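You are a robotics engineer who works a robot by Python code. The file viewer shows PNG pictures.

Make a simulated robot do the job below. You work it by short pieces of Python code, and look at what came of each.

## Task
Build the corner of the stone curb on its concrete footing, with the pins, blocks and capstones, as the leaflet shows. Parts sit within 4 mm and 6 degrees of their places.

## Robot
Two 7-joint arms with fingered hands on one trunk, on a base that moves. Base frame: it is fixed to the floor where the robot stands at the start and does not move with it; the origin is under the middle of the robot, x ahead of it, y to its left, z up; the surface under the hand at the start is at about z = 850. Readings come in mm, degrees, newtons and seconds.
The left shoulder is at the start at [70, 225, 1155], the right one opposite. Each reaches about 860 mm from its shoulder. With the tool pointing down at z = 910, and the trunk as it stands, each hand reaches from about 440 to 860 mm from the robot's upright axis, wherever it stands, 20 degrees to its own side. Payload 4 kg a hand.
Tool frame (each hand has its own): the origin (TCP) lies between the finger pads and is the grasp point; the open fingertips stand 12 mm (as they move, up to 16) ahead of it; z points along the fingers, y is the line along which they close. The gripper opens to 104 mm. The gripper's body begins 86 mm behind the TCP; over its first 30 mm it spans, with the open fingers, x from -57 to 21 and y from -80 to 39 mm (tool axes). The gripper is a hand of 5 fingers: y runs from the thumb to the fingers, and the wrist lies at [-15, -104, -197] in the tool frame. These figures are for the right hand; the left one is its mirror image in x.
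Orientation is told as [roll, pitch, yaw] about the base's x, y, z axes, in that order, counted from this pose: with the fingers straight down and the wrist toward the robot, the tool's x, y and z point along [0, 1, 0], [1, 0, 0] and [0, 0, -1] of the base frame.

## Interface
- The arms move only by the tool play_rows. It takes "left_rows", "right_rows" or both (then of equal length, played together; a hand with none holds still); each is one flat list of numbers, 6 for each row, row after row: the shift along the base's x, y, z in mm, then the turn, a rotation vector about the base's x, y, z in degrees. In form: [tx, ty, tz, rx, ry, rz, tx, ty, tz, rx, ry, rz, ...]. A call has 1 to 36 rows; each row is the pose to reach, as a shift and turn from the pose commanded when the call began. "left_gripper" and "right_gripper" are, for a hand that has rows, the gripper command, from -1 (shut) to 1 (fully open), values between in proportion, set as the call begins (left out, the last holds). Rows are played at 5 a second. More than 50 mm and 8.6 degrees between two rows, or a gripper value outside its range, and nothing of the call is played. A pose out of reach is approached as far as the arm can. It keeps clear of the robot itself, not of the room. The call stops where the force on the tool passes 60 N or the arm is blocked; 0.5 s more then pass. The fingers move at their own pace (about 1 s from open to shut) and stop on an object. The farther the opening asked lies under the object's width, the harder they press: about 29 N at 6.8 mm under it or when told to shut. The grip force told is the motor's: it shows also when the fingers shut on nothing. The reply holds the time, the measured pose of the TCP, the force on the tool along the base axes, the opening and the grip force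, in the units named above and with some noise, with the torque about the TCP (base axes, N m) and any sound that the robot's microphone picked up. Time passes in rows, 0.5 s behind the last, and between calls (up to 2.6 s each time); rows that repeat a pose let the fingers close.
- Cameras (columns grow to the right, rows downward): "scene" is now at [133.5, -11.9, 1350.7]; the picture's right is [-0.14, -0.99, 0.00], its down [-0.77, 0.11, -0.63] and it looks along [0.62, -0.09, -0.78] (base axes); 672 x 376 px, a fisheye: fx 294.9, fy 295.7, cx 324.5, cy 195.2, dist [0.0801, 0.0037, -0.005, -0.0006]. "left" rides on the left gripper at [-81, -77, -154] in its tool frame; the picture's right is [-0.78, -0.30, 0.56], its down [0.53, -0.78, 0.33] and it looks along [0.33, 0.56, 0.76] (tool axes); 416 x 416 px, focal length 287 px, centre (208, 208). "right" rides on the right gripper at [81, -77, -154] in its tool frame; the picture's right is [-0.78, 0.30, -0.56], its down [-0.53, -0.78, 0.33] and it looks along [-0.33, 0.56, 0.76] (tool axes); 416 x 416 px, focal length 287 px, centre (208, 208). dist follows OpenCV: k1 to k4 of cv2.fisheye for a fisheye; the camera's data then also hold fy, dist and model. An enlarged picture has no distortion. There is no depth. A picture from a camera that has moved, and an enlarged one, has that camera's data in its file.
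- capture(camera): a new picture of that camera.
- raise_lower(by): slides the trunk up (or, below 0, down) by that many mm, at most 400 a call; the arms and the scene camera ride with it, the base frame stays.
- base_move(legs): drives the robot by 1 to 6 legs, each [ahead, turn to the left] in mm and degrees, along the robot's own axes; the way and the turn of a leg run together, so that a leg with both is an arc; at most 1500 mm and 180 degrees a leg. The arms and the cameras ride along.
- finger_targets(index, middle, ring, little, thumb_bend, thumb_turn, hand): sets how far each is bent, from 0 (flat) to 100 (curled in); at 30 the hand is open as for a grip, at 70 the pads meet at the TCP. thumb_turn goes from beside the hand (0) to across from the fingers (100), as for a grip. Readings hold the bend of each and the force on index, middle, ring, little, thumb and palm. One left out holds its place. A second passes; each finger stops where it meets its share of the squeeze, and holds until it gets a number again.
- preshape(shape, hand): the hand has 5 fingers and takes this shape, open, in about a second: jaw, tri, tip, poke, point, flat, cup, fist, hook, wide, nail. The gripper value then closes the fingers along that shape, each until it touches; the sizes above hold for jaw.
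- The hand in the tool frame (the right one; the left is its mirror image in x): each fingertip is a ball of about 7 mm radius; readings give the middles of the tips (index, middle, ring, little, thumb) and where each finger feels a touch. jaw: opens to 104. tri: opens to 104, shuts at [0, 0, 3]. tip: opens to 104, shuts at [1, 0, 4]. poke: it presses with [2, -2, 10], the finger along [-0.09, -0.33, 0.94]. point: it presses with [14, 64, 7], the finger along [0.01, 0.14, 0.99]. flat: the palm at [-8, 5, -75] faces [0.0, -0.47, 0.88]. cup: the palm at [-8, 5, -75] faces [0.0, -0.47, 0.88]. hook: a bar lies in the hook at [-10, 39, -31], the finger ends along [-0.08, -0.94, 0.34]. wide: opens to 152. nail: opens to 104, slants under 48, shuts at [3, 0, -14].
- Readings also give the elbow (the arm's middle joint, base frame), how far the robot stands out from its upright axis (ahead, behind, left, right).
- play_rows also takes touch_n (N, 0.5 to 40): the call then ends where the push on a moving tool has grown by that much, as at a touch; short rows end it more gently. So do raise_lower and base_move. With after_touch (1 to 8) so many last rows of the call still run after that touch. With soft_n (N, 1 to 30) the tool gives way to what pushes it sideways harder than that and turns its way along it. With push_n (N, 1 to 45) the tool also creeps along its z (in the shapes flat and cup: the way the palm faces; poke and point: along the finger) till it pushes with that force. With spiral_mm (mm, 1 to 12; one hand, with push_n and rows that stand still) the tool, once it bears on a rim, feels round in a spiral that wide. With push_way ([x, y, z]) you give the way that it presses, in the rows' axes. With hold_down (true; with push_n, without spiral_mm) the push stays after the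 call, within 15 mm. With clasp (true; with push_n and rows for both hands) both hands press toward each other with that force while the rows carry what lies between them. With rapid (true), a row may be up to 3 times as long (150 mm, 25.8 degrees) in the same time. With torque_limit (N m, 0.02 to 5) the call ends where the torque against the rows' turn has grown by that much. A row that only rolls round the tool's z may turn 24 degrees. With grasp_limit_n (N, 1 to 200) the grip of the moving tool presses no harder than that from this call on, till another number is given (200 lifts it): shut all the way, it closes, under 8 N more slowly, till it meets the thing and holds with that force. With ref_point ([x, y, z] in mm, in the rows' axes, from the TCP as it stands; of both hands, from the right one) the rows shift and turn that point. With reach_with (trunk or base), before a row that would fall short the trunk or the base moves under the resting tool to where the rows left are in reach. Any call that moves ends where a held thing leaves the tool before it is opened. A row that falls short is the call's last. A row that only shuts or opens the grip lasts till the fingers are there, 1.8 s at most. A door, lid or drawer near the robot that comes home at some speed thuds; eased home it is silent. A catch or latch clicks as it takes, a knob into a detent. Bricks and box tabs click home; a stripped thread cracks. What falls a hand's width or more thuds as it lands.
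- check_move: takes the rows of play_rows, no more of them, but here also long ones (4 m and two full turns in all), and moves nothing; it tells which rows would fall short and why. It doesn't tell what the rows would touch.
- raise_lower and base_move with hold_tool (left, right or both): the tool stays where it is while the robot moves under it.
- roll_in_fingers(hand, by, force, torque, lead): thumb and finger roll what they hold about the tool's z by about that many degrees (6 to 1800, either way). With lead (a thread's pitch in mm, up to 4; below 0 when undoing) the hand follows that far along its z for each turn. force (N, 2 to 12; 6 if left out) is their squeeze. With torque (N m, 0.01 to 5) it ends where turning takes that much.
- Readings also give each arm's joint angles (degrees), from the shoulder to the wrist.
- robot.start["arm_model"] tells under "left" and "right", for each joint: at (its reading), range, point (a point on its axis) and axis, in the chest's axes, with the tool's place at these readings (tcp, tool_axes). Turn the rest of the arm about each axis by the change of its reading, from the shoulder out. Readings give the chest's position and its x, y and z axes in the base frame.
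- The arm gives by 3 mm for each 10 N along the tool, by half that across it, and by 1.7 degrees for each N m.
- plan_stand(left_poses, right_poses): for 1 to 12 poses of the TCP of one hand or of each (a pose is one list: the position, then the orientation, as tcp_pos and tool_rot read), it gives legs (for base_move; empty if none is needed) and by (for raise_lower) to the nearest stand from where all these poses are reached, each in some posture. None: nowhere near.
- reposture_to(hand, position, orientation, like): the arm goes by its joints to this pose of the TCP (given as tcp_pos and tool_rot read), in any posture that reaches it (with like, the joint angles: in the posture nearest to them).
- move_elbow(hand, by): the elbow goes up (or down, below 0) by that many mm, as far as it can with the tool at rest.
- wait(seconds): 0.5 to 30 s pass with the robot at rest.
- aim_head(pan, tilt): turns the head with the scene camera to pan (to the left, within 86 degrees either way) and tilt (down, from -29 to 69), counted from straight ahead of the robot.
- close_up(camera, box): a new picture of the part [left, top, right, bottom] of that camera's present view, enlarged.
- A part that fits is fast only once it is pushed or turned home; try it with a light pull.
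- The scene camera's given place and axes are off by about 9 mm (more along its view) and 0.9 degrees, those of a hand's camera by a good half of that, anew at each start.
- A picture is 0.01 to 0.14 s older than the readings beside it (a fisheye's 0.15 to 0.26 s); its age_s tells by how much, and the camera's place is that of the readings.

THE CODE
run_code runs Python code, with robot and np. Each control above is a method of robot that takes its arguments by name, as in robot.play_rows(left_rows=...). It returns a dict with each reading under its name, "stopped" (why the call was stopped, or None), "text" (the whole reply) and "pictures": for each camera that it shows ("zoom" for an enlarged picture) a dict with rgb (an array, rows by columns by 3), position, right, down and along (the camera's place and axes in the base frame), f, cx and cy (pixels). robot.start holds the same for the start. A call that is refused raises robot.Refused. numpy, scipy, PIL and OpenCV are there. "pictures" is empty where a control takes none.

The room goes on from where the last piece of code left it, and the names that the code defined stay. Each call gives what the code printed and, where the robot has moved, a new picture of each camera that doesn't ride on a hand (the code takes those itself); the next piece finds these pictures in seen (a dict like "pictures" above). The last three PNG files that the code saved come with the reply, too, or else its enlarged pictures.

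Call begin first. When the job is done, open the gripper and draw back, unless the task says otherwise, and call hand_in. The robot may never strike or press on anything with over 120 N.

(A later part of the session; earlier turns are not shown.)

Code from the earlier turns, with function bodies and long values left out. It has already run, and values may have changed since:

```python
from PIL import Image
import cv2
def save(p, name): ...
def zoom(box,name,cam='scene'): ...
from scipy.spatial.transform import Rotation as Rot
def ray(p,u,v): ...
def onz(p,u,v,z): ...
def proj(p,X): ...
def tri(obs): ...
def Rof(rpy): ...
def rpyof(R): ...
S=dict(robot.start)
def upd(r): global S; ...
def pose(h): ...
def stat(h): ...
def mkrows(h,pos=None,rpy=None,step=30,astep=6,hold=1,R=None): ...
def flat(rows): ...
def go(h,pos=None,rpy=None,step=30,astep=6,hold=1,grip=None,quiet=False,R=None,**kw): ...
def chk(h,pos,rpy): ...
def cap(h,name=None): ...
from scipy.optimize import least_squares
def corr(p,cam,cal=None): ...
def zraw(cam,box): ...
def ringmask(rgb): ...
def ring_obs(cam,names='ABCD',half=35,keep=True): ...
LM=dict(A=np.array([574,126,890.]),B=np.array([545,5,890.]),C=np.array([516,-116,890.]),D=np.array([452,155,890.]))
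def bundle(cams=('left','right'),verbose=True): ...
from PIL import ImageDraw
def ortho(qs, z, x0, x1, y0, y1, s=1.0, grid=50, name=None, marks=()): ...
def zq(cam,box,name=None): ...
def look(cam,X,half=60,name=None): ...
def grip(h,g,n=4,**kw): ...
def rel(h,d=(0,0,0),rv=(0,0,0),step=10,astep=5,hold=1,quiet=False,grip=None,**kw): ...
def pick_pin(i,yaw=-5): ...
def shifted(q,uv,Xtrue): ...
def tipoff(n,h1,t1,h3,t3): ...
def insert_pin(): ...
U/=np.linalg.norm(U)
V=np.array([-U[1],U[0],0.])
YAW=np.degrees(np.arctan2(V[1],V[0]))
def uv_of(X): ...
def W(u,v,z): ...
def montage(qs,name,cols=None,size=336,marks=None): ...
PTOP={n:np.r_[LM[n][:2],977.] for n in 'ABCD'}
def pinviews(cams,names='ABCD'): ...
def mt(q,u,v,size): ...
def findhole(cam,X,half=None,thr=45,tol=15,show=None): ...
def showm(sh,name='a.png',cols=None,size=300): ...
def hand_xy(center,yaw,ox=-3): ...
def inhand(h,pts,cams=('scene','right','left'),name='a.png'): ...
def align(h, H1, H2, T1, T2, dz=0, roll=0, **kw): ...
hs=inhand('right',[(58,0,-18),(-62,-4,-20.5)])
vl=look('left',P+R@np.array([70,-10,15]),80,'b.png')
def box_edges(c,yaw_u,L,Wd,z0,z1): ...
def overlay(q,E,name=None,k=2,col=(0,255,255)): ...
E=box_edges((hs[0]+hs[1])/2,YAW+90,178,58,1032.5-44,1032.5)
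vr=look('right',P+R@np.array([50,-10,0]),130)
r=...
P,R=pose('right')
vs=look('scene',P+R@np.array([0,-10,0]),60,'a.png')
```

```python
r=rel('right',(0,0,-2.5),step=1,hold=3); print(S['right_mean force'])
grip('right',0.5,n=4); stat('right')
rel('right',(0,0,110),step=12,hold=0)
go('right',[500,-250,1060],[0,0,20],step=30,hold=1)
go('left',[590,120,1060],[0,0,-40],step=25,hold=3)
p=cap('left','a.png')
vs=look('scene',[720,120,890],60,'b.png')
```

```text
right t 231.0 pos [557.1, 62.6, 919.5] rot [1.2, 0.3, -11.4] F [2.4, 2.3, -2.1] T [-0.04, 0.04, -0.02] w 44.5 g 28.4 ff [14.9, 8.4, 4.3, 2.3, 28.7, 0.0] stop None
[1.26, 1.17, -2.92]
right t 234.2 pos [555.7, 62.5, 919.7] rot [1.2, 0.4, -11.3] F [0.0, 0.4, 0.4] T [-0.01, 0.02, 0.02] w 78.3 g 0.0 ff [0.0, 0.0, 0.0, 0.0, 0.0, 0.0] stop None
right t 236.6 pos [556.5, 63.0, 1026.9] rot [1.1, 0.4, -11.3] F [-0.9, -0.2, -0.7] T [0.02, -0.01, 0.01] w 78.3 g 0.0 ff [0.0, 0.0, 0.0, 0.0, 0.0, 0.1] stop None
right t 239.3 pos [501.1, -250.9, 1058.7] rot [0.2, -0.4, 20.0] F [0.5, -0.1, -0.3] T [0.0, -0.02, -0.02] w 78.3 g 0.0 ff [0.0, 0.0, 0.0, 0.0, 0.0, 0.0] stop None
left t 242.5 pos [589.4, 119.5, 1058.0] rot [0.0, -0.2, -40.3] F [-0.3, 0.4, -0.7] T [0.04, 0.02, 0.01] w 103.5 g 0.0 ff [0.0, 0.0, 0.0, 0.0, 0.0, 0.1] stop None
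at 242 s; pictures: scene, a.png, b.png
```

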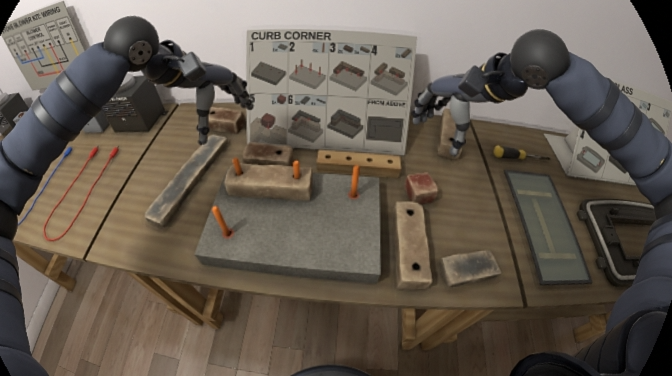

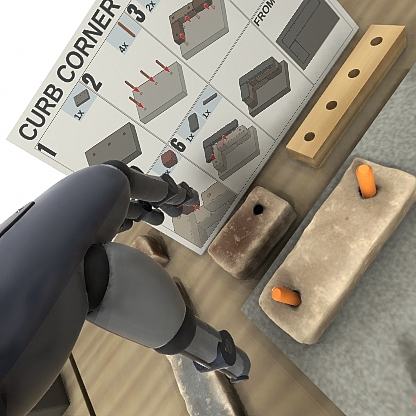

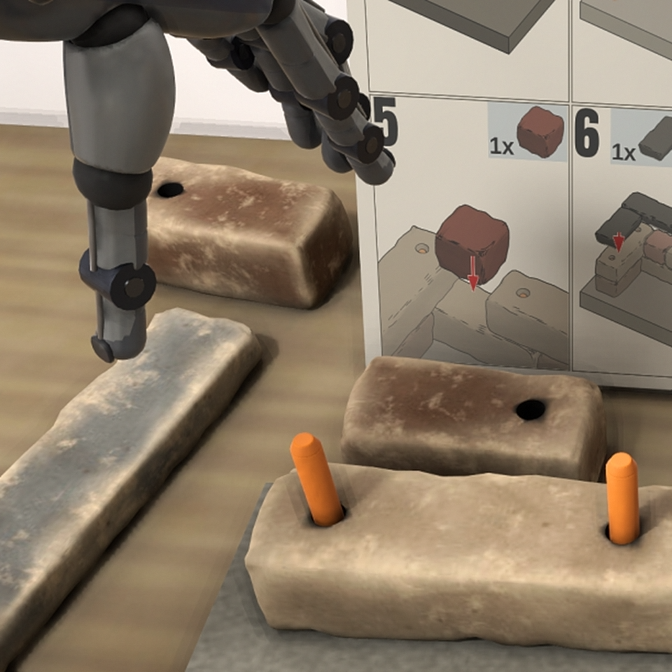

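```python
def orthoUV(qs,z,u0,u1,v0,v1,s=3.0,grid=30,name=None,O=None,Uax=None,gain=1.0):
    if isinstance(qs,dict): qs=[qs]
    O=LM['A'] if O is None else np.r_[O[:2],0]; Ua=U if Uax is None else Uax; Va=np.array([-Ua[1],Ua[0],0])
    Wd=int((u1-u0)*s);H=int((v1-v0)*s)
    us=u0+(np.arange(Wd)+.5)/s; vs_=v1-(np.arange(H)+.5)/s
    Vv,Uu=np.meshgrid(vs_,us,indexing='ij'); Pp=O+Uu[...,None]*Ua+Vv[...,None]*Va; Pp[...,2]=z; Pp=Pp.reshape(-1,3)
    out=np.zeros((H,Wd,3),np.uint8)
    for q in qs:
        uv=proj(q,Pp).reshape(H,Wd,2).astype(np.float32)-0.5
        im=cv2.remap(q['rgb'],uv[...,0],uv[...,1],cv2.INTER_CUBIC)
        h,w=q['rgb'].shape[:2]; m=(uv[...,0]>1)&(uv[...,0]<w-2)&(uv[...,1]>1)&(uv[...,1]<h-2)
        out[m]=im[m]
    out=np.clip(out*float(gain),0,255).astype(np.uint8)
    I=Image.fromarray(out); d=ImageDraw.Draw(I)
    if grid:
        for v in range(int(np.ceil(v0/grid))*grid,int(v1)+1,grid):
            d.line([(0,(v1-v)*s),(Wd,(v1-v)*s)],fill=(0,255,255),width=1); d.text((2,(v1-v)*s),str(v),fill=(255,255,0))
        for u in range(int(np.ceil(u0/grid))*grid,int(u1)+1,grid):
            d.line([((u-u0)*s,0),((u-u0)*s,H)],fill=(0,255,255),width=1); d.text(((u-u0)*s+2,2),str(u),fill=(255,255,0))
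    if name: I.save(name)
    return I
def stack(ims,name,horiz=False):
    if horiz:
        M=Image.new('RGB',(sum(i.size[0] for i in ims),max(i.size[1] for i in ims))); x=0
        for i in ims: M.paste(i,(x,0)); x+=i.size[0]
    else:
        M=Image.new('RGB',(max(i.size[0] for i in ims),sum(i.size[1] for i in ims))); y=0
        for i in ims: M.paste(i,(0,y)); y+=i.size[1]
    M.save(name)
o=[findhole(c,np.array([665,38,894.]),thr=30) for c in ('scene','left')]; o=[x for x in o if x]
if len(o)>1: X,e=tri(o); print(X,e,uv_of(X))
vl=look('left',[680,65,890],75,'b.png')
stack([orthoUV(q,894,-60,120,50,180,s=3.5) for q in (vl,vs)],'a.png',True)
vl2=corr(cap('left'),'left')
print([ (X,uv_of(X)) for X in [onz(vl2,201,254,850),onz(vl2,358,33,850),onz(vs,672,390,850),onz(vs,400,372,850)]])
vs2=corr(cap('scene'),'scene')
X,e=tri([(vl2,6,140),(vs2,247.5,30.5)]);print(X,e,uv_of(X))
```

```text
scene [665.19  38.19 894.  ] r 6.71 e 0.16
left [665.65  38.72 894.  ] r 6.83 e 0.12
[666.46  38.36 892.74] [0.10232567009109153, 0.10232567009109898] [ 55.38 113.96]
[(array([755.57, 124.92, 850.  ]), array([-49.96, 179.83])), (array([ 653.13, -277.86,  850.  ]), array([365.63, 176.53])), (array([717.52, -32.23, 850.  ]), array([111.73, 180.4 ])), (array([752.05, 109.06, 850.  ]), array([-33.71, 180.19]))]
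[ 907.37   90.89 1110.05] [1.1354452979503047, 1.1354452979504417] [-53.15 335.35]
at 242 s; pictures: b.png, a.png
```

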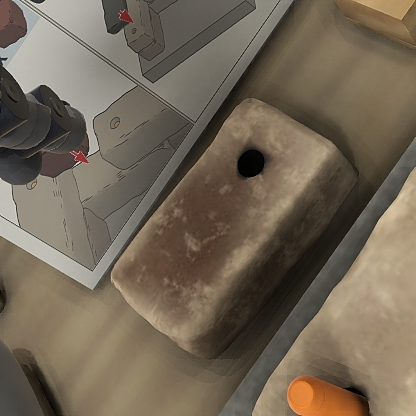

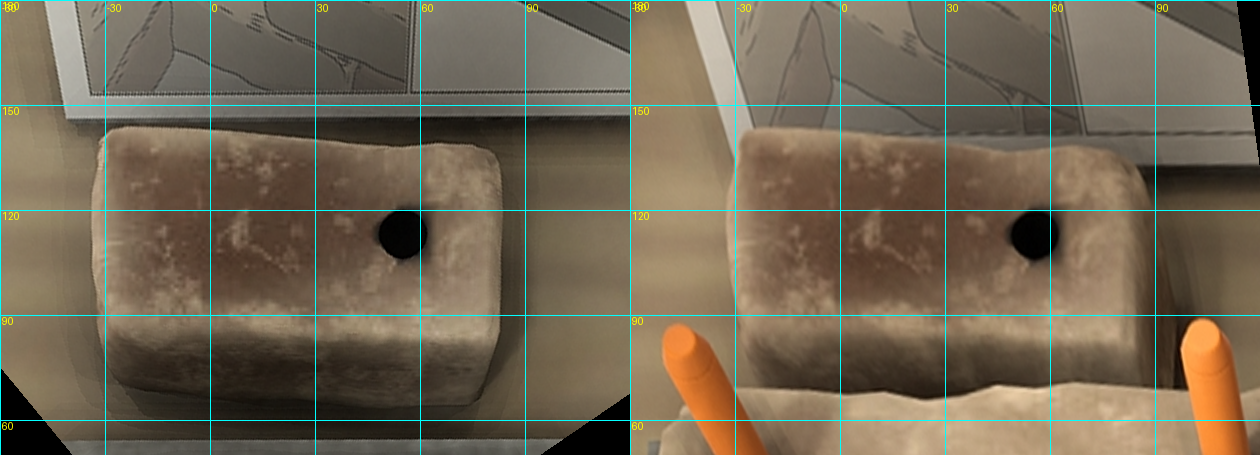

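```python
c=W(25.3,114.6,0); yaw=YAW-1.6
xy=hand_xy(c,yaw,3); print(xy)
print(chk('left',[*xy,875],[0,0,yaw]))
go('left',[*xy,1030],[0,0,yaw],hold=1,grip=0.46,step=20)
r=go('left',[*xy,950],[0,0,yaw],hold=2,step=12)
r=go('left',[*xy,915],[0,0,yaw],hold=2,step=6,touch_n=3)
p=cap('left','a.png')
vr=look('right',[690,60,930],70,'b.png')
```

```text
[673.47  64.52]
every row is in reach
left fingertips at the last pose, as now bent (base frame): [[728.0, 44.0, 873.0], [734.0, 60.0, 872.0], [739.0, 76.0, 876.0], [740.0, 92.0, 895.0], [617.0, 80.0, 874.0]]
left t 244.4 pos [674.5, 66.7, 1032.1] rot [0.0, 0.2, -15.0] F [0.1, 0.4, 0.0] T [-0.04, 0.0, 0.0] w 75.2 g 0.0 ff [0.1, 0.0, 0.0, 0.0, 0.0, 0.0] stop None
left t 246.3 pos [672.1, 64.1, 949.3] rot [-0.1, 0.2, -15.6] F [-0.3, 0.2, -1.1] T [-0.02, 0.0, 0.02] w 75.2 g 0.0 ff [0.0, 0.0, 0.0, 0.1, 0.1, 0.1] stop None
left t 248.2 pos [674.4, 62.2, 915.6] rot [-0.1, -0.3, -15.6] F [-0.1, 1.0, 0.0] T [0.04, 0.03, 0.02] w 75.2 g 0.1 ff [0.0, 0.0, 0.0, 0.1, 0.0, 0.1] stop None
at 248 s; pictures: scene, a.png, b.png
```

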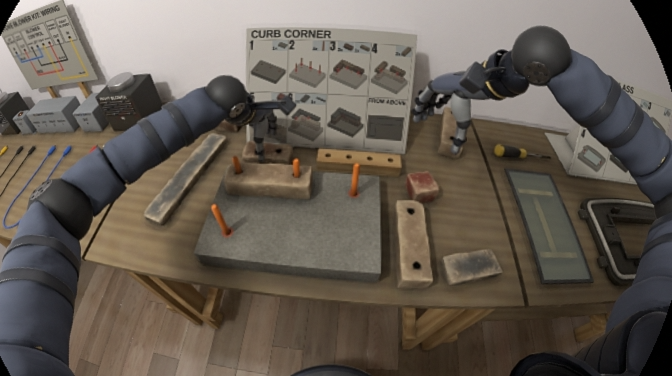

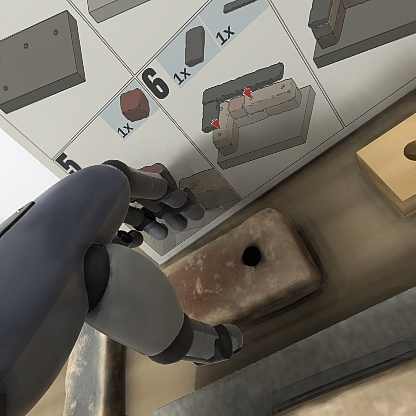

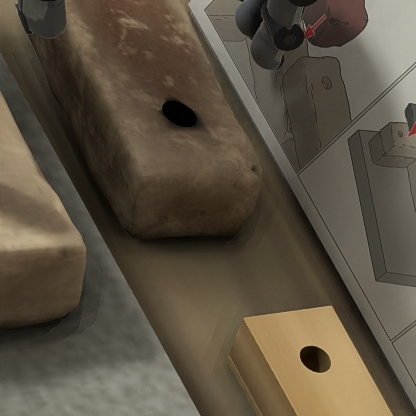

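```python
r=go('left',[*xy,874],[0,0,yaw],hold=1,step=4,touch_n=3)
assert not r['stopped']
before=look('left',W(30,112,894),110)
r=grip('left',-1,n=6); stat('left'); print(S['left_fingertips'],S['left_touch'])
closed=look('left',W(30,112,894),110); Pc,Rc=pose('left')
rel('left',(0,0,30),step=5,hold=4)
print(S['left_mean force'],S['left_fingertips'],S['left_touch'])
P,R=pose('left')
lifted=look('left',P+R@(Rc.T@(W(30,112,894)-Pc)),110)
montage([before,closed,lifted],'a.png',size=416)
```

```text
left t 250.8 pos [674.0, 64.8, 873.8] rot [0.1, 0.3, -15.1] F [0.4, 0.9, -0.3] T [-0.02, 0.0, 0.01] w 75.2 g 0.1 ff [0.0, 0.0, 0.0, 0.0, 0.0, 0.0] stop None
left t 252.8 pos [673.6, 65.0, 874.1] rot [-0.1, 0.4, -15.3] F [-0.6, -0.3, 0.2] T [0.0, 0.04, -0.09] w 47.1 g 29.1 ff [14.8, 8.6, 4.4, 0.1, 28.9, 0.1] stop None
[[-5.8, 33.8, 4.3], [10.4, 34.6, 3.4], [26.9, 34.8, -0.1], [42.2, 37.5, -11.8], [-0.2, -33.0, 2.9]] [[-5.9, 29.7, 4.4], [10.3, 30.1, 3.9], [27.1, 29.7, 0.0], None, [0.0, -28.8, 2.8]]
left t 255.7 pos [673.5, 65.9, 903.2] rot [0.2, 0.1, -15.0] F [0.4, 0.1, -6.8] T [0.0, 0.02, -0.03] w 46.6 g 29.3 ff [14.6, 8.6, 3.8, 0.8, 27.7, 0.0] stop None
[-0.16, 0.01, -6.82] [[-5.8, 33.8, 4.3], [10.4, 34.6, 3.4], [28.4, 34.2, 0.1], [41.5, 34.8, -12.6], [-1.9, -32.7, 3.0]] [[-6.4, 30.2, 4.2], [11.0, 30.0, 4.0], [27.5, 29.9, -0.1], [42.3, 29.2, -12.4], [-0.7, -29.1, 3.0]]
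at 256 s; pictures: scene, a.png
```

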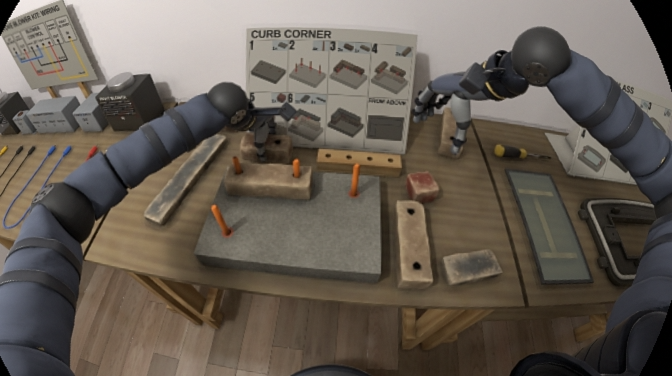

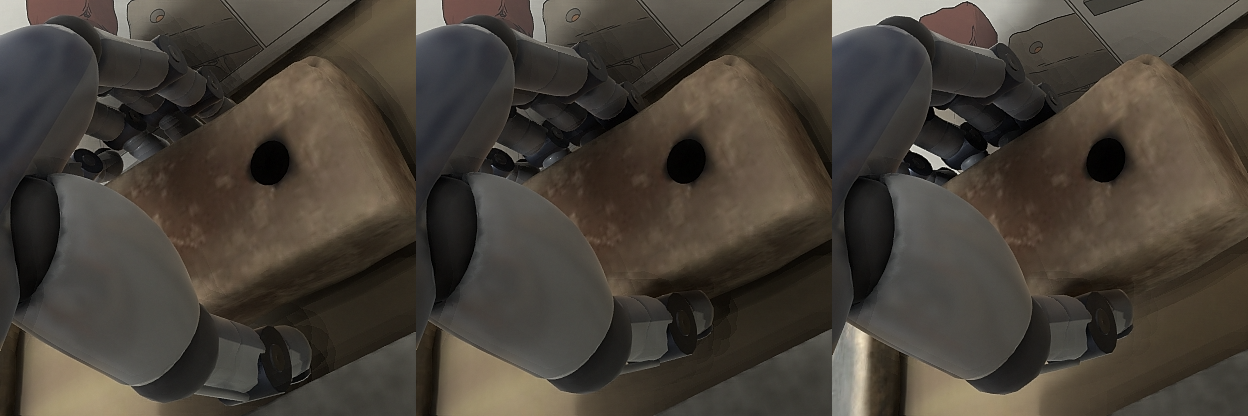

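```python
rel('left',(0,0,130),step=15,hold=0)
go('right',[470,-360,1080],[0,0,45],step=30,hold=0)
xy=hand_xy(W(210.3,0,0),YAW,3)
print(chk('left',[*xy,1035],[0,0,YAW]))
go('left',[*xy,1035],[0,0,YAW],step=18,hold=0)
go('left',[*xy,1016],[0,0,YAW],step=8,hold=3)
hs=inhand('left',[(-27,0.5,-19.5)])
P,R=pose('left'); zt=P[2]+19.5
vl=look('left',W(220,0,zt),120); vs=look('scene',W(210,0,zt),45); vr=look('right',W(220,0,zt),80)
stack([orthoUV(q,zt,135,285,-60,45,s=3) for q in (vl,vs,vr)],'b.png',True)
```

```text
left t 258.1 pos [674.7, 64.3, 1032.2] rot [0.2, 0.2, -15.0] F [0.7, 0.0, -5.8] T [0.02, 0.02, -0.02] w 46.1 g 29.2 ff [14.1, 8.8, 4.3, 1.9, 28.9, 0.0] stop None
right t 260.1 pos [468.0, -359.2, 1080.0] rot [-0.1, 0.2, 45.2] F [0.1, -0.2, 0.0] T [0.0, -0.02, -0.01] w 78.3 g 0.1 ff [0.0, 0.0, 0.0, 0.0, 0.1, 0.0] stop None
every row is in reach
left fingertips at the last pose, as now bent (base frame): [[549.0, -101.0, 1031.0], [553.0, -85.0, 1031.0], [558.0, -69.0, 1035.0], [560.0, -55.0, 1047.0], [485.0, -79.0, 1032.0]]
left t 263.2 pos [516.1, -87.7, 1035.5] rot [0.1, 0.0, -14.1] F [-0.2, 0.5, -6.2] T [0.02, 0.01, -0.01] w 45.7 g 29.4 ff [14.0, 8.2, 4.3, 2.2, 28.9, 0.0] stop None
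left t 264.5 pos [518.9, -87.2, 1016.2] rot [0.1, 0.1, -13.6] F [0.7, 0.4, -6.8] T [0.02, 0.02, -0.03] w 45.7 g 29.0 ff [14.0, 8.4, 3.7, 2.5, 28.7, 0.1] stop None
scene [ 510.42 -115.93 1035.65] r 7.77 e 0.47
right [ 510.78 -118.21 1035.65] r 8.35 e 0.82
left [ 511.49 -115.01 1035.65] r 7.58 e 0.44
  -> [ 512.08 -115.74 1034.27] [0.7 0.5 1.1] tool [-29.31   0.05 -18.12] uv [241.89   0.84]
at 265 s; pictures: scene, a.png, b.png
```

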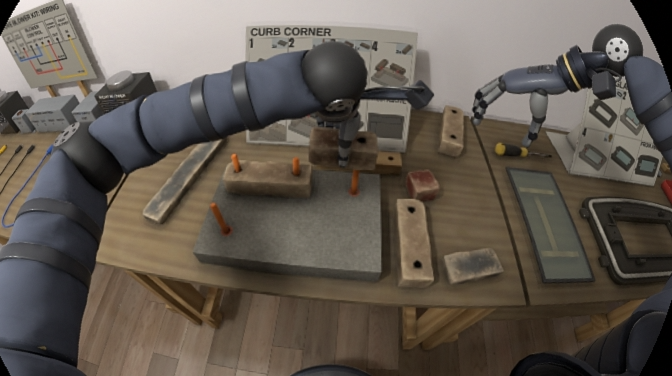

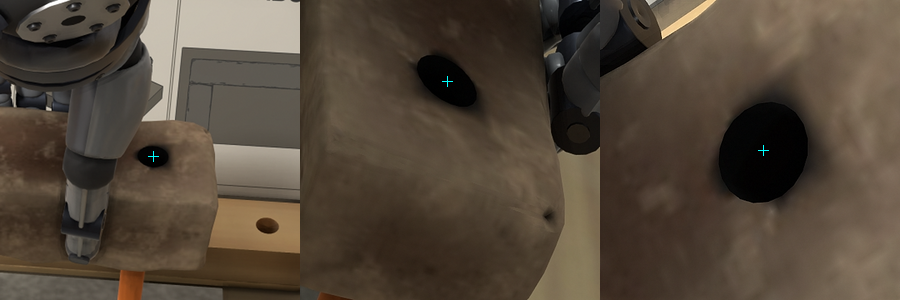

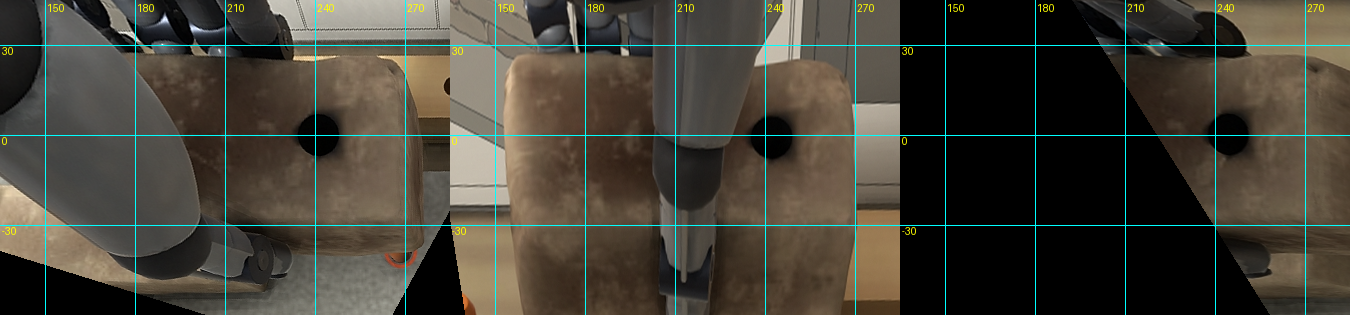

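```python
d=W(239.8,-0.4,0)-np.r_[hs[0][:2],0]
rel('left',(d[0],d[1],-5),hold=2)
P,R=pose('left'); print('hole now',uv_of(P+R@np.array([-29.3,0.05,-18.1])))
r=rel('left',(0,0,-26),step=2,hold=2,touch_n=5)
P,R=pose('left'); print('hole now',uv_of(P+R@np.array([-29.3,0.05,-18.1])),S.get('left_mean force'))
if not r['stopped']:
    r=rel('left',(0,0,-18),step=3,hold=2,touch_n=5)
P,R=pose('left'); print('hole now',uv_of(P+R@np.array([-29.3,0.05,-18.1])),S.get('left_mean force'))
vs=look('scene',W(165,0,945),35,'a.png')
```

```text
left t 265.2 pos [517.2, -84.2, 1011.9] rot [0.1, 0.1, -13.6] F [-0.4, 1.6, -6.7] T [-0.02, 0.0, 0.01] w 45.7 g 29.1 ff [14.1, 8.4, 3.7, 2.5, 28.8, 0.0] stop None
hole now [239.37  -1.53]
left t 268.4 pos [516.4, -86.0, 984.4] rot [0.1, 0.1, -13.6] F [-0.1, 0.0, -7.5] T [-0.01, 0.0, -0.01] w 45.0 g 29.1 ff [14.0, 8.8, 4.2, 2.3, 29.3, 0.0] stop None
hole now [241.3   -1.87] [-0.25, 0.11, -6.95]
left t 270.5 pos [518.2, -86.0, 966.2] rot [0.1, 0.1, -13.5] F [-0.3, 0.3, -6.5] T [0.0, -0.01, 0.03] w 45.0 g 28.8 ff [13.9, 8.6, 4.3, 2.7, 29.5, 0.0] stop None
hole now [240.87  -0.07] [-0.17, 0.04, -6.57]
at 271 s; pictures: scene, a.png
```

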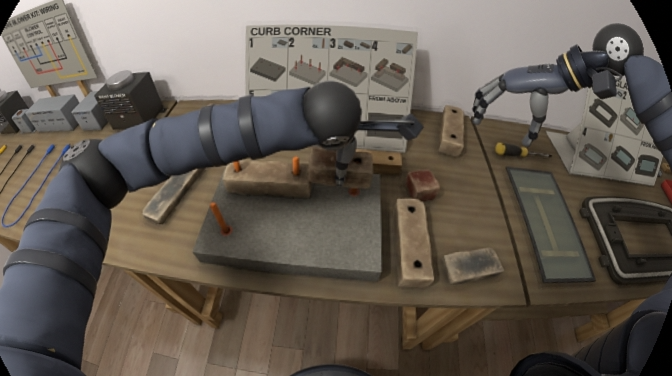

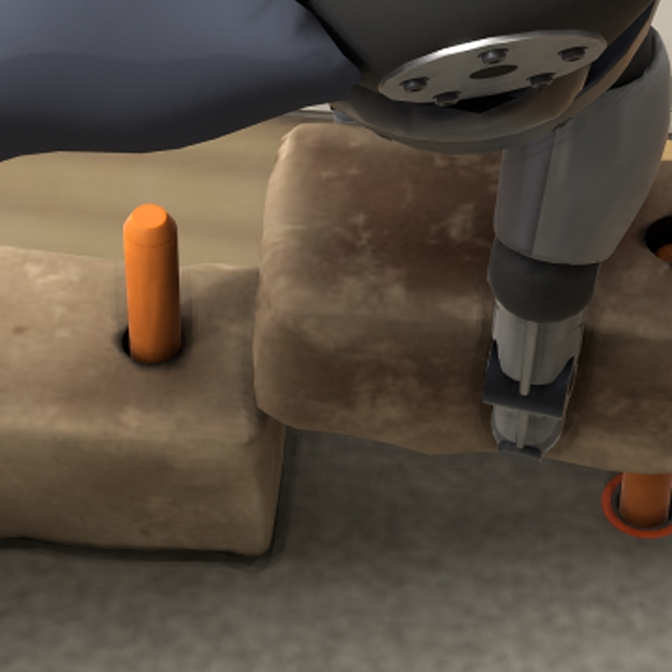

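```python
r=rel('left',(0,-0.3,-56),step=2,hold=0,touch_n=5)
upd(robot.wait(seconds=0.5)); print(S['left_mean force'])
vs=look('scene',W(185,0,925),45,'a.png')
```

```text
left t 272.3 pos [518.6, -85.4, 961.6] rot [0.4, 0.2, -13.5] F [0.3, -0.4, -4.2] T [0.12, 0.03, 0.02] w 45.0 g 28.8 ff [14.0, 8.6, 4.1, 2.4, 29.3, 0.0] stop stopped in row 6 (left hand): the force on the tool changed by as much as was asked; the commanded pose now lies on the row's line, as far along as the tool got
[0.24, -0.39, -4.67]
at 273 s; pictures: scene, a.png
```

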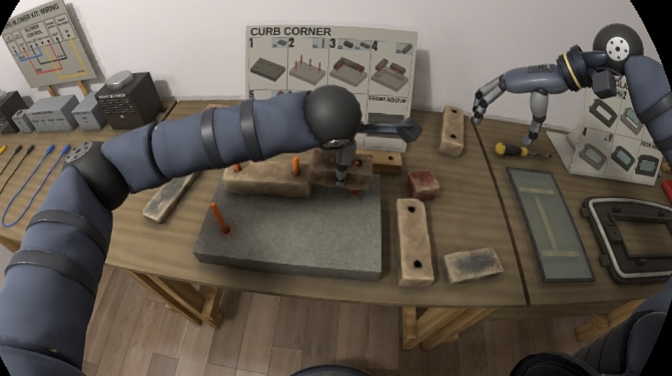

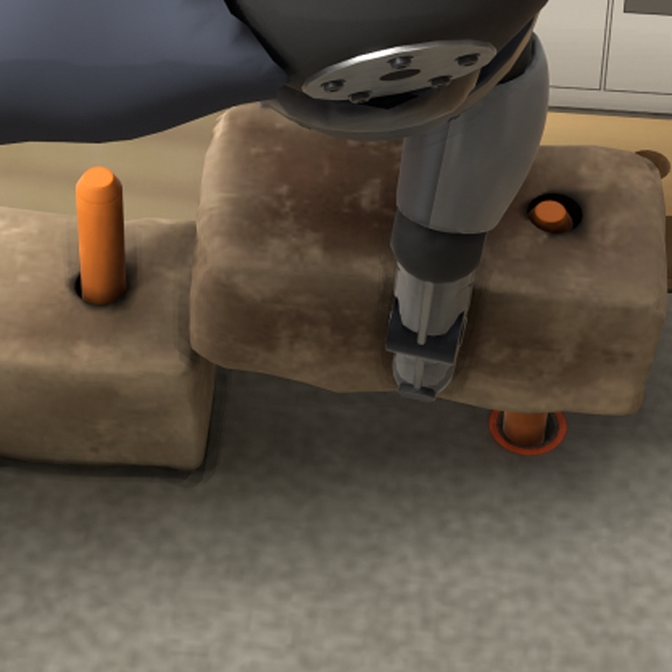

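```python
rel('left',(0,0,2),hold=1)
d=2.0*U
rel('left',(d[0],d[1],0),rv=(-0.3,0,0),hold=3); print(S['left_mean force'])
P,R=pose('left'); print('hole now',uv_of(P+R@np.array([-29.3,0.05,-18.1])))
r=rel('left',(0,0,-14),step=1.5,hold=2,touch_n=5)
upd(robot.wait(seconds=0.5)); print(S['left_mean force'],S['left_wrist_torque'])
P,R=pose('left'); print('hole now',uv_of(P+R@np.array([-29.3,0.05,-18.1])))
```

```text
left t 273.3 pos [518.4, -85.3, 961.8] rot [0.3, 0.2, -13.4] F [0.1, -0.6, -7.2] T [0.04, 0.02, 0.03] w 45.0 g 29.0 ff [14.1, 8.9, 4.0, 2.3, 29.4, 0.1] stop None
left t 274.2 pos [518.2, -87.5, 964.5] rot [-0.2, 0.1, -13.6] F [0.3, -0.1, -5.8] T [0.05, 0.05, -0.03] w 45.0 g 29.4 ff [14.1, 9.1, 4.3, 2.0, 29.4, 0.1] stop None
[0.3, 0.56, -5.72]
hole now [242.24   0.23]
left t 275.9 pos [517.3, -87.8, 959.0] rot [0.0, 0.0, -13.9] F [0.0, -0.5, -4.5] T [0.12, 0.04, 0.02] w 45.0 g 29.2 ff [13.9, 9.2, 4.1, 1.6, 29.0, 0.0] stop stopped in row 6 (left hand): the force on the tool changed by as much as was asked; the commanded pose now lies on the row's line, as far along as the tool got
[0.03, -0.48, -3.91] [0.15, 0.03, -0.06]
hole now [242.49  -1.17]
at 276 s; pictures: scene
```

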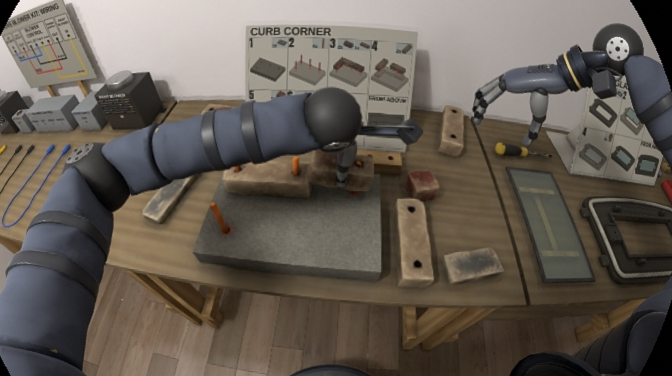

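```python
rel('left',(0,0,7),step=2,hold=4); print(S['left_mean force'],S['left_wrist_torque'])
P,R=pose('left'); zt=P[2]+18
vs=look('scene',W(180,0,950),45); vl=look('left',W(230,0,zt),110)
E=box_edges(W(60,0,0),YAW+90,178,58,893.5,937.5)
Hh=P+R@np.array([-29.3,0.05,-18.1]); print(uv_of(Hh),Hh)
E+=box_edges(Hh-30*U,YAW+90,118,58,Hh[2]-44,Hh[2])
overlay(vs,E,'a.png',None); overlay(vl,E,'b.png',None)
vr=look('right',W(200,0,950),80);overlay(vr,E,'c.png',None);
```

```text
left t 278.1 pos [517.7, -86.9, 965.4] rot [-0.3, -0.2, -13.8] F [-0.5, -0.3, -7.3] T [-0.05, -0.02, -0.03] w 45.4 g 29.1 ff [14.4, 9.5, 3.2, 2.2, 29.4, 0.0] stop None
[0.12, -0.22, -6.11] [-0.05, -0.02, -0.03]
[241.74  -0.59] [ 510.72 -115.26  983.65]
at 278 s; pictures: scene, a.png, b.png, c.png
```

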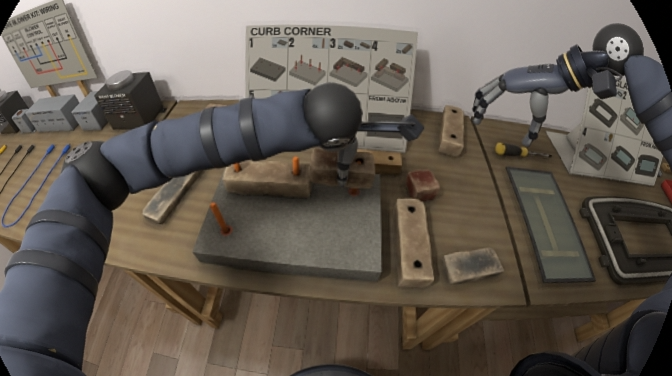

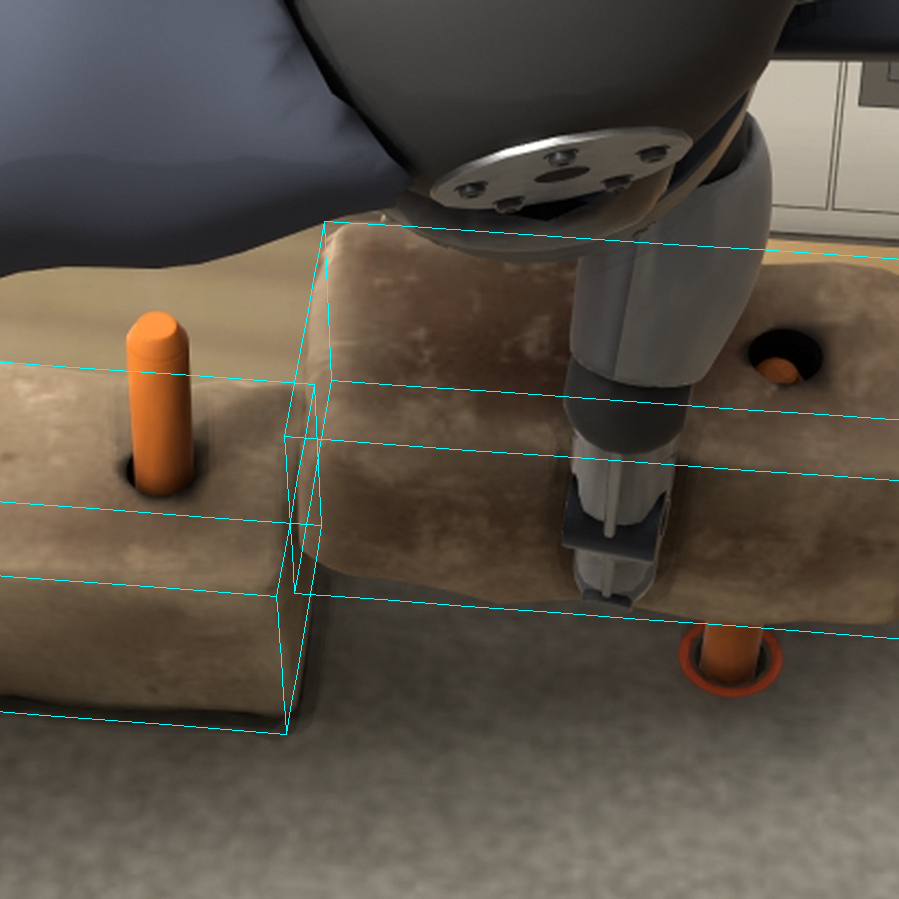

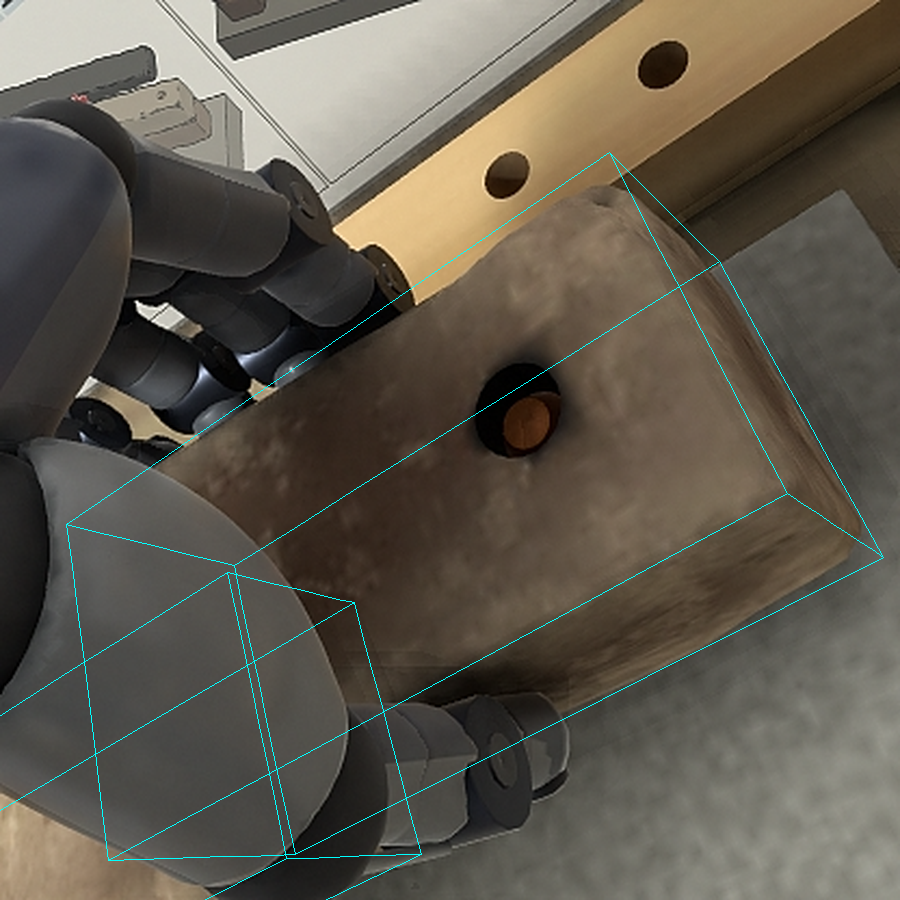

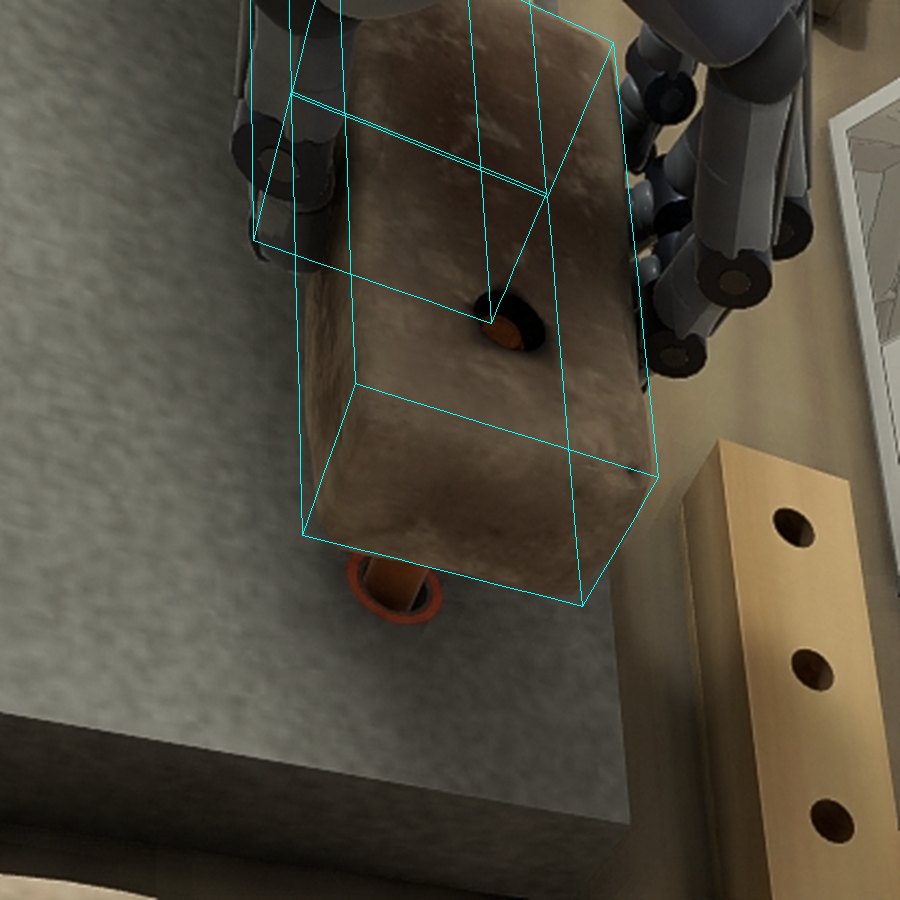

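```python
def boxhit(q,u,v,c,yaw,L,Wd,z0,z1):
    o,d=ray(q,u,v); a=np.array([np.cos(np.radians(yaw)),np.sin(np.radians(yaw)),0]); b=np.array([-a[1],a[0],0]); M=np.stack([a,b,[0,0,1]])
    cc=np.r_[c[:2],(z0+z1)/2]; oo=M@(o-cc); dd=M@d; h=np.array([L,Wd,z1-z0])/2
    t1=(-h-oo)/dd; t2=(h-oo)/dd; tn=np.minimum(t1,t2).max(); tf=np.maximum(t1,t2).min()
    if tn>tf: return None
    return o+tn*d
def rerender(q,qref):
    # warp picture q to the intrinsics of qref (same camera)
    k=qref['f']/q['f']; M=np.array([[k,0,qref['cx']-k*q['cx']+0.5*k-0.5],[0,k,qref['cy']-k*q['cy']+0.5*k-0.5]])
    o=dict(q); o['rgb']=cv2.warpAffine(q['rgb'],M,qref['rgb'].shape[1::-1],flags=cv2.INTER_CUBIC); o['f']=qref['f'];o['cx']=qref['cx'];o['cy']=qref['cy']; return o
def hp(rgb):
    g=np.log(cv2.GaussianBlur(rgb.astype(np.float32).mean(2),(0,0),1.2)+8); g=g-cv2.GaussianBlur(g,(0,0),8)
    return np.clip(128+g*900,0,255).astype(np.uint8)
def track(q0,q1,box,poly,name=None):
    q1=rerender(q1,q0); g0,g1=hp(q0['rgb']),hp(q1['rgb'])
    m=np.zeros(g0.shape,np.uint8); cv2.fillPoly(m,[np.int32(poly)],255)
    p0=cv2.goodFeaturesToTrack(g0,150,0.01,8,mask=m)
    p1,st,_=cv2.calcOpticalFlowPyrLK(g0,g1,p0,None,winSize=(25,25),maxLevel=2)
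    pb_,_,_=cv2.calcOpticalFlowPyrLK(g1,g0,p1,None,winSize=(25,25),maxLevel=2)
    ok=(st[:,0]==1)&(np.linalg.norm(pb_-p0,axis=2)[:,0]<0.5)
    X=[];uv=[];uv0=[]
    for a,b in zip(p0[ok,0],p1[ok,0]):
        x=boxhit(q0,a[0]+.5,a[1]+.5,*box)
        if x is not None: X.append(x);uv.append(b+.5);uv0.append(a+.5)
    X=np.array(X);uv=np.array(uv)
    R0=np.stack([q0['right'],q0['down'],q0['along']],1);R1=np.stack([q1['right'],q1['down'],q1['along']],1)
    Q=R1@R0.T; c0=np.r_[box[0][:2],(box[-1]+box[-2])/2]; c1=q1['position']+Q@(c0-q0['position'])
    def f(x): return (proj(q1,c1+x[:3]+(X-c0)@(Rot.from_rotvec(x[3:],degrees=True).as_matrix()@Q).T)-uv).ravel()
    s=least_squares(f,np.zeros(6),loss='soft_l1',f_scale=0.4)
    Qn=Rot.from_rotvec(s.x[3:],degrees=True).as_matrix()@Q
    print('n',len(X),'med',np.median(abs(s.fun)),'slip',s.x)
    if name:
        im=Image.fromarray(q1['rgb']).resize((832,832));d=ImageDraw.Draw(im)
        for a,b in zip(uv0,uv): d.line([*(2*a),*(2*b)],fill=(0,255,0)); d.ellipse([*(2*b-1.5),*(2*b+1.5)],fill=(255,0,0))
        im.save(name)
    return c1+s.x[:3],Qn
now=look('left',P+R@(Rc.T@(W(30,112,894)-Pc)),110)
poly=[(140,185),(300,70),(350,85),(395,160),(400,215),(330,255),(215,300),(200,250)]
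bx=(W(25.3,114.6,0),YAW-1.6+90,118,58,850,893.5)
cn,Qn=track(closed,now,bx,poly,'a.png')
print('centre',uv_of(cn),cn[2],'up in UV',Qn[:,2]@U,Qn[:,2]@V,'yaw',np.degrees(np.arctan2(Qn[1,0],Qn[0,0]))-1.6)
PT2=dict(PTOP)
pv={}
for c in ('scene',):
    for n in 'AB': pv[c,n]=look(c,np.r_[LM[n][:2],955],12)
stack([orthoUV(pv['scene',n],z,u-25,u+35,-35,35,s=6,grid=10) for n,u in (('A',0),('B',120)) for z in (937.5,979)],'b.png',True)
```

```text
n 82 med 0.17398964466752886 slip [-0.81 -0.64 -0.76  2.26 -0.62  2.25]
centre [211.    -1.29] 962.4672426600035 up in UV 0.03617478781733985 -0.009484126369041446 yaw 2.2386567045454635
at 278 s; pictures: a.png, b.png
```

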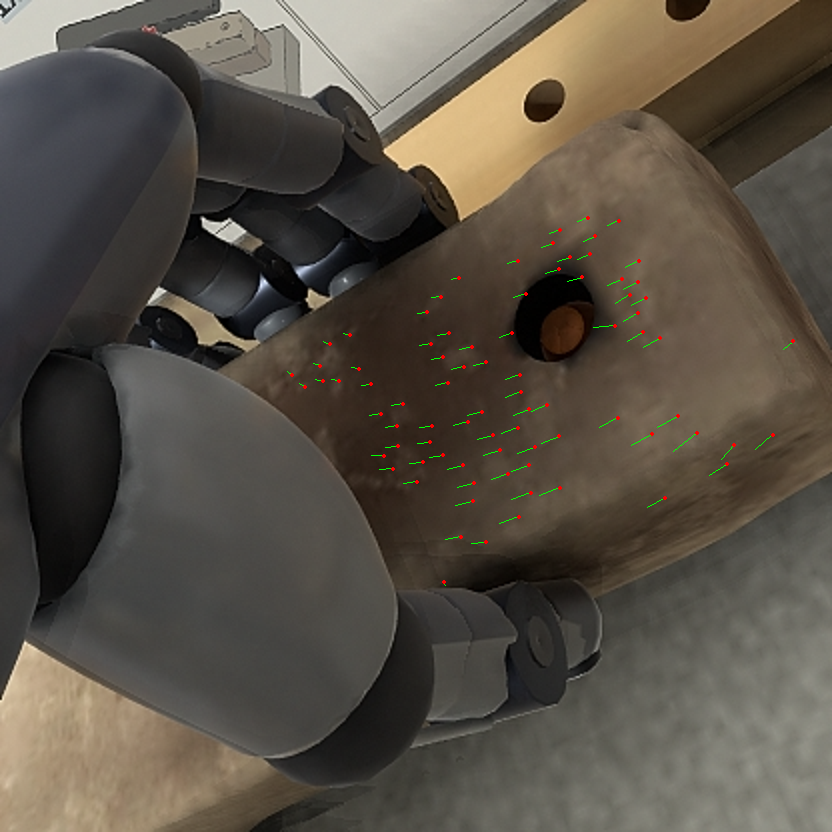

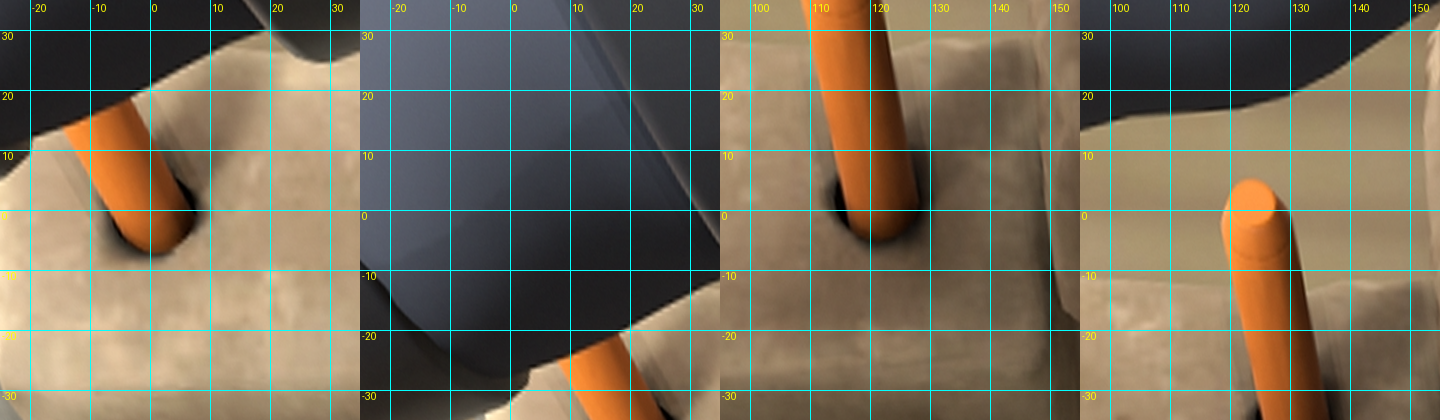

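```python
def place_corr(h,cn,Qn,yaw0,target,yawT,dz=0,**kw):
    # body at centre cn with rotation Qn from its rest pose (rest yaw yaw0) -> level, yaw yawT, centre over target
    P,R=pose(h)
    Qt=Rot.from_euler('z',yawT-yaw0,degrees=True).as_matrix()
    D=Qt@Qn.T; Pn=np.r_[target[:2],cn[2]+dz]+D@(P-cn); rv=Rot.from_matrix(D).as_rotvec(degrees=True)
    print('shift',Pn-P,'turn',rv)
    return rel(h,Pn-P,rv,step=4,astep=1.5,hold=3,**kw)
def report(cn,Qn,yaw0):
    print('centre uv',uv_of(cn),'z %.1f'%cn[2],'lean U %.1f V %.1f'%(np.degrees(Qn[:,2]@U),np.degrees(Qn[:,2]@V)),'yaw-wall %.1f'%(np.degrees(np.arctan2(Qn[1,0],Qn[0,0]))+yaw0-YAW))
def now_view(h,X0,half=110):
    P,R=pose(h); return look(h,P+R@(Rc.T@(X0-Pc)),half)
place_corr('left',cn,Qn,YAW-1.6,W(211.5,0,0),YAW,dz=0)
print(S['left_mean force'])
cn,Qn=track(closed,now_view('left',W(30,112,894)),bx,poly); report(cn,Qn,YAW-1.6)
r=rel('left',(0,0,-14),step=1.5,hold=2,touch_n=4)
cn,Qn=track(closed,now_view('left',W(30,112,894)),bx,poly); report(cn,Qn,YAW-1.6)
```

```text
shift [ 1.12 -0.71  0.05] turn [-1.86  1.06 -2.26]
left t 279.4 pos [517.7, -88.8, 967.1] rot [-2.3, 0.3, -16.0] F [0.8, -0.6, -6.9] T [0.02, -0.03, -0.02] w 45.4 g 28.7 ff [13.8, 9.3, 3.6, 2.6, 29.4, 0.0] stop None
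[-0.13, -0.24, -6.9]
n 96 med 0.24655982176281555 slip [-0.94 -0.46 -0.72  2.42 -0.34  2.  ]
centre uv [209.93  -1.12] z 964.0 lean U 0.1 V 0.3 yaw-wall -0.3
left t 282.0 pos [518.8, -87.4, 952.7] rot [-2.3, 0.3, -16.0] F [-0.6, -0.6, -7.2] T [0.0, -0.01, 0.04] w 45.4 g 29.4 ff [13.6, 9.2, 3.8, 2.7, 29.3, 0.1] stop None
n 65 med 0.24649547068021604 slip [-0.81 -0.06 -0.77  2.24 -0.61  1.27]
centre uv [211.49  -0.48] z 949.1 lean U 0.1 V 0.0 yaw-wall -1.0
at 282 s; pictures: scene, 606_zoom.png, 609_zoom.png
```

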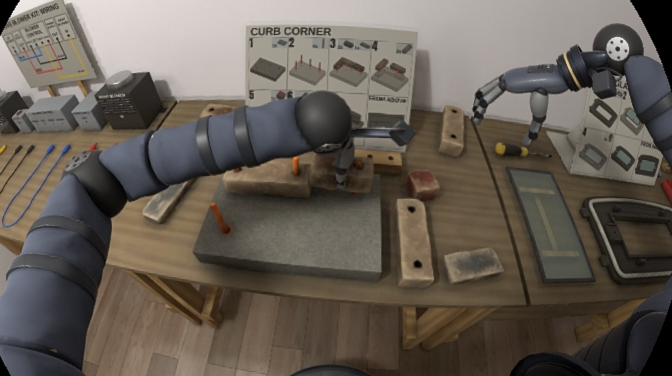

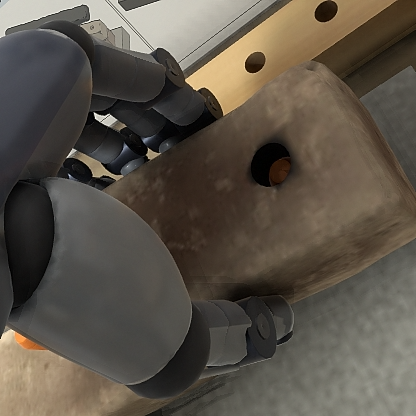

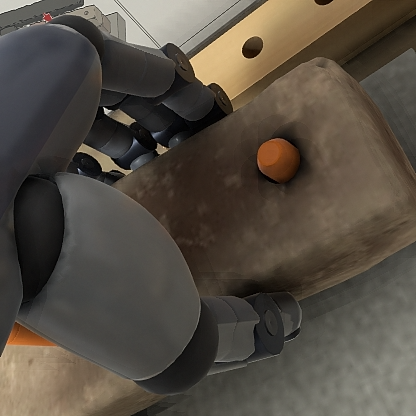

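```python
d=-0.8*U+0.4*V
r=rel('left',(d[0],d[1],-40),rv=(0,0,0.5),step=2.5,hold=0,touch_n=5)
z=S['left_tcp_pos'][2]; assert z<922
r=rel('left',(0,0,-1.5),step=1,hold=3); print(S['left_mean force'])
grip('left',0.5,n=4); stat('left')
rel('left',(0,0,120),step=12,hold=0)
print(chk('left',[700,230,1040],[0,0,-25]))
go('left',[700,230,1040],[0,0,-25],step=25,hold=3)
p=cap('left','b.png')
vs=look('scene',W(130,0,925),90); orthoUV(vs,937.5,-60,300,-70,60,s=3,name='a.png');
```

```text
left t 285.8 pos [518.9, -87.8, 920.0] rot [-2.1, 0.4, -15.5] F [-0.4, 0.6, -5.6] T [-0.02, 0.04, -0.03] w 45.5 g 28.7 ff [14.0, 9.1, 3.9, 2.2, 29.4, 0.1] stop stopped in row 17 (left hand): the force on the tool changed by as much as was asked; the commanded pose now lies on the row's line, as far along as the tool got
left t 286.9 pos [518.9, -87.9, 919.9] rot [-2.1, 0.4, -15.5] F [1.1, -0.1, -1.3] T [0.01, 0.04, 0.01] w 45.3 g 29.4 ff [14.3, 9.5, 4.2, 2.3, 29.0, 0.1] stop None
[1.21, 0.02, -2.62]
left t 290.1 pos [518.9, -87.4, 919.6] rot [-2.4, 0.3, -15.5] F [0.3, 0.1, -0.7] T [0.0, 0.02, 0.01] w 79.2 g 0.1 ff [0.1, 0.0, 0.0, 0.0, 0.1, 0.0] stop None
left t 292.6 pos [518.7, -88.2, 1038.2] rot [-2.5, 0.3, -15.5] F [-0.7, 0.6, 0.2] T [-0.01, 0.01, -0.03] w 79.2 g 0.1 ff [0.0, 0.1, 0.0, 0.1, 0.0, 0.1] stop None
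every row is in reach
left fingertips at the last pose, as now bent (base frame): [[740.0, 206.0, 1035.0], [748.0, 221.0, 1035.0], [754.0, 237.0, 1039.0], [762.0, 250.0, 1053.0], [658.0, 251.0, 1036.0]]
left t 296.2 pos [700.1, 231.9, 1038.6] rot [-0.1, -0.1, -24.7] F [0.1, -0.6, 0.1] T [0.03, 0.0, -0.03] w 79.2 g 0.0 ff [0.0, 0.1, 0.0, 0.1, 0.0, 0.1] stop None
at 296 s; pictures: scene, b.png, a.png
```

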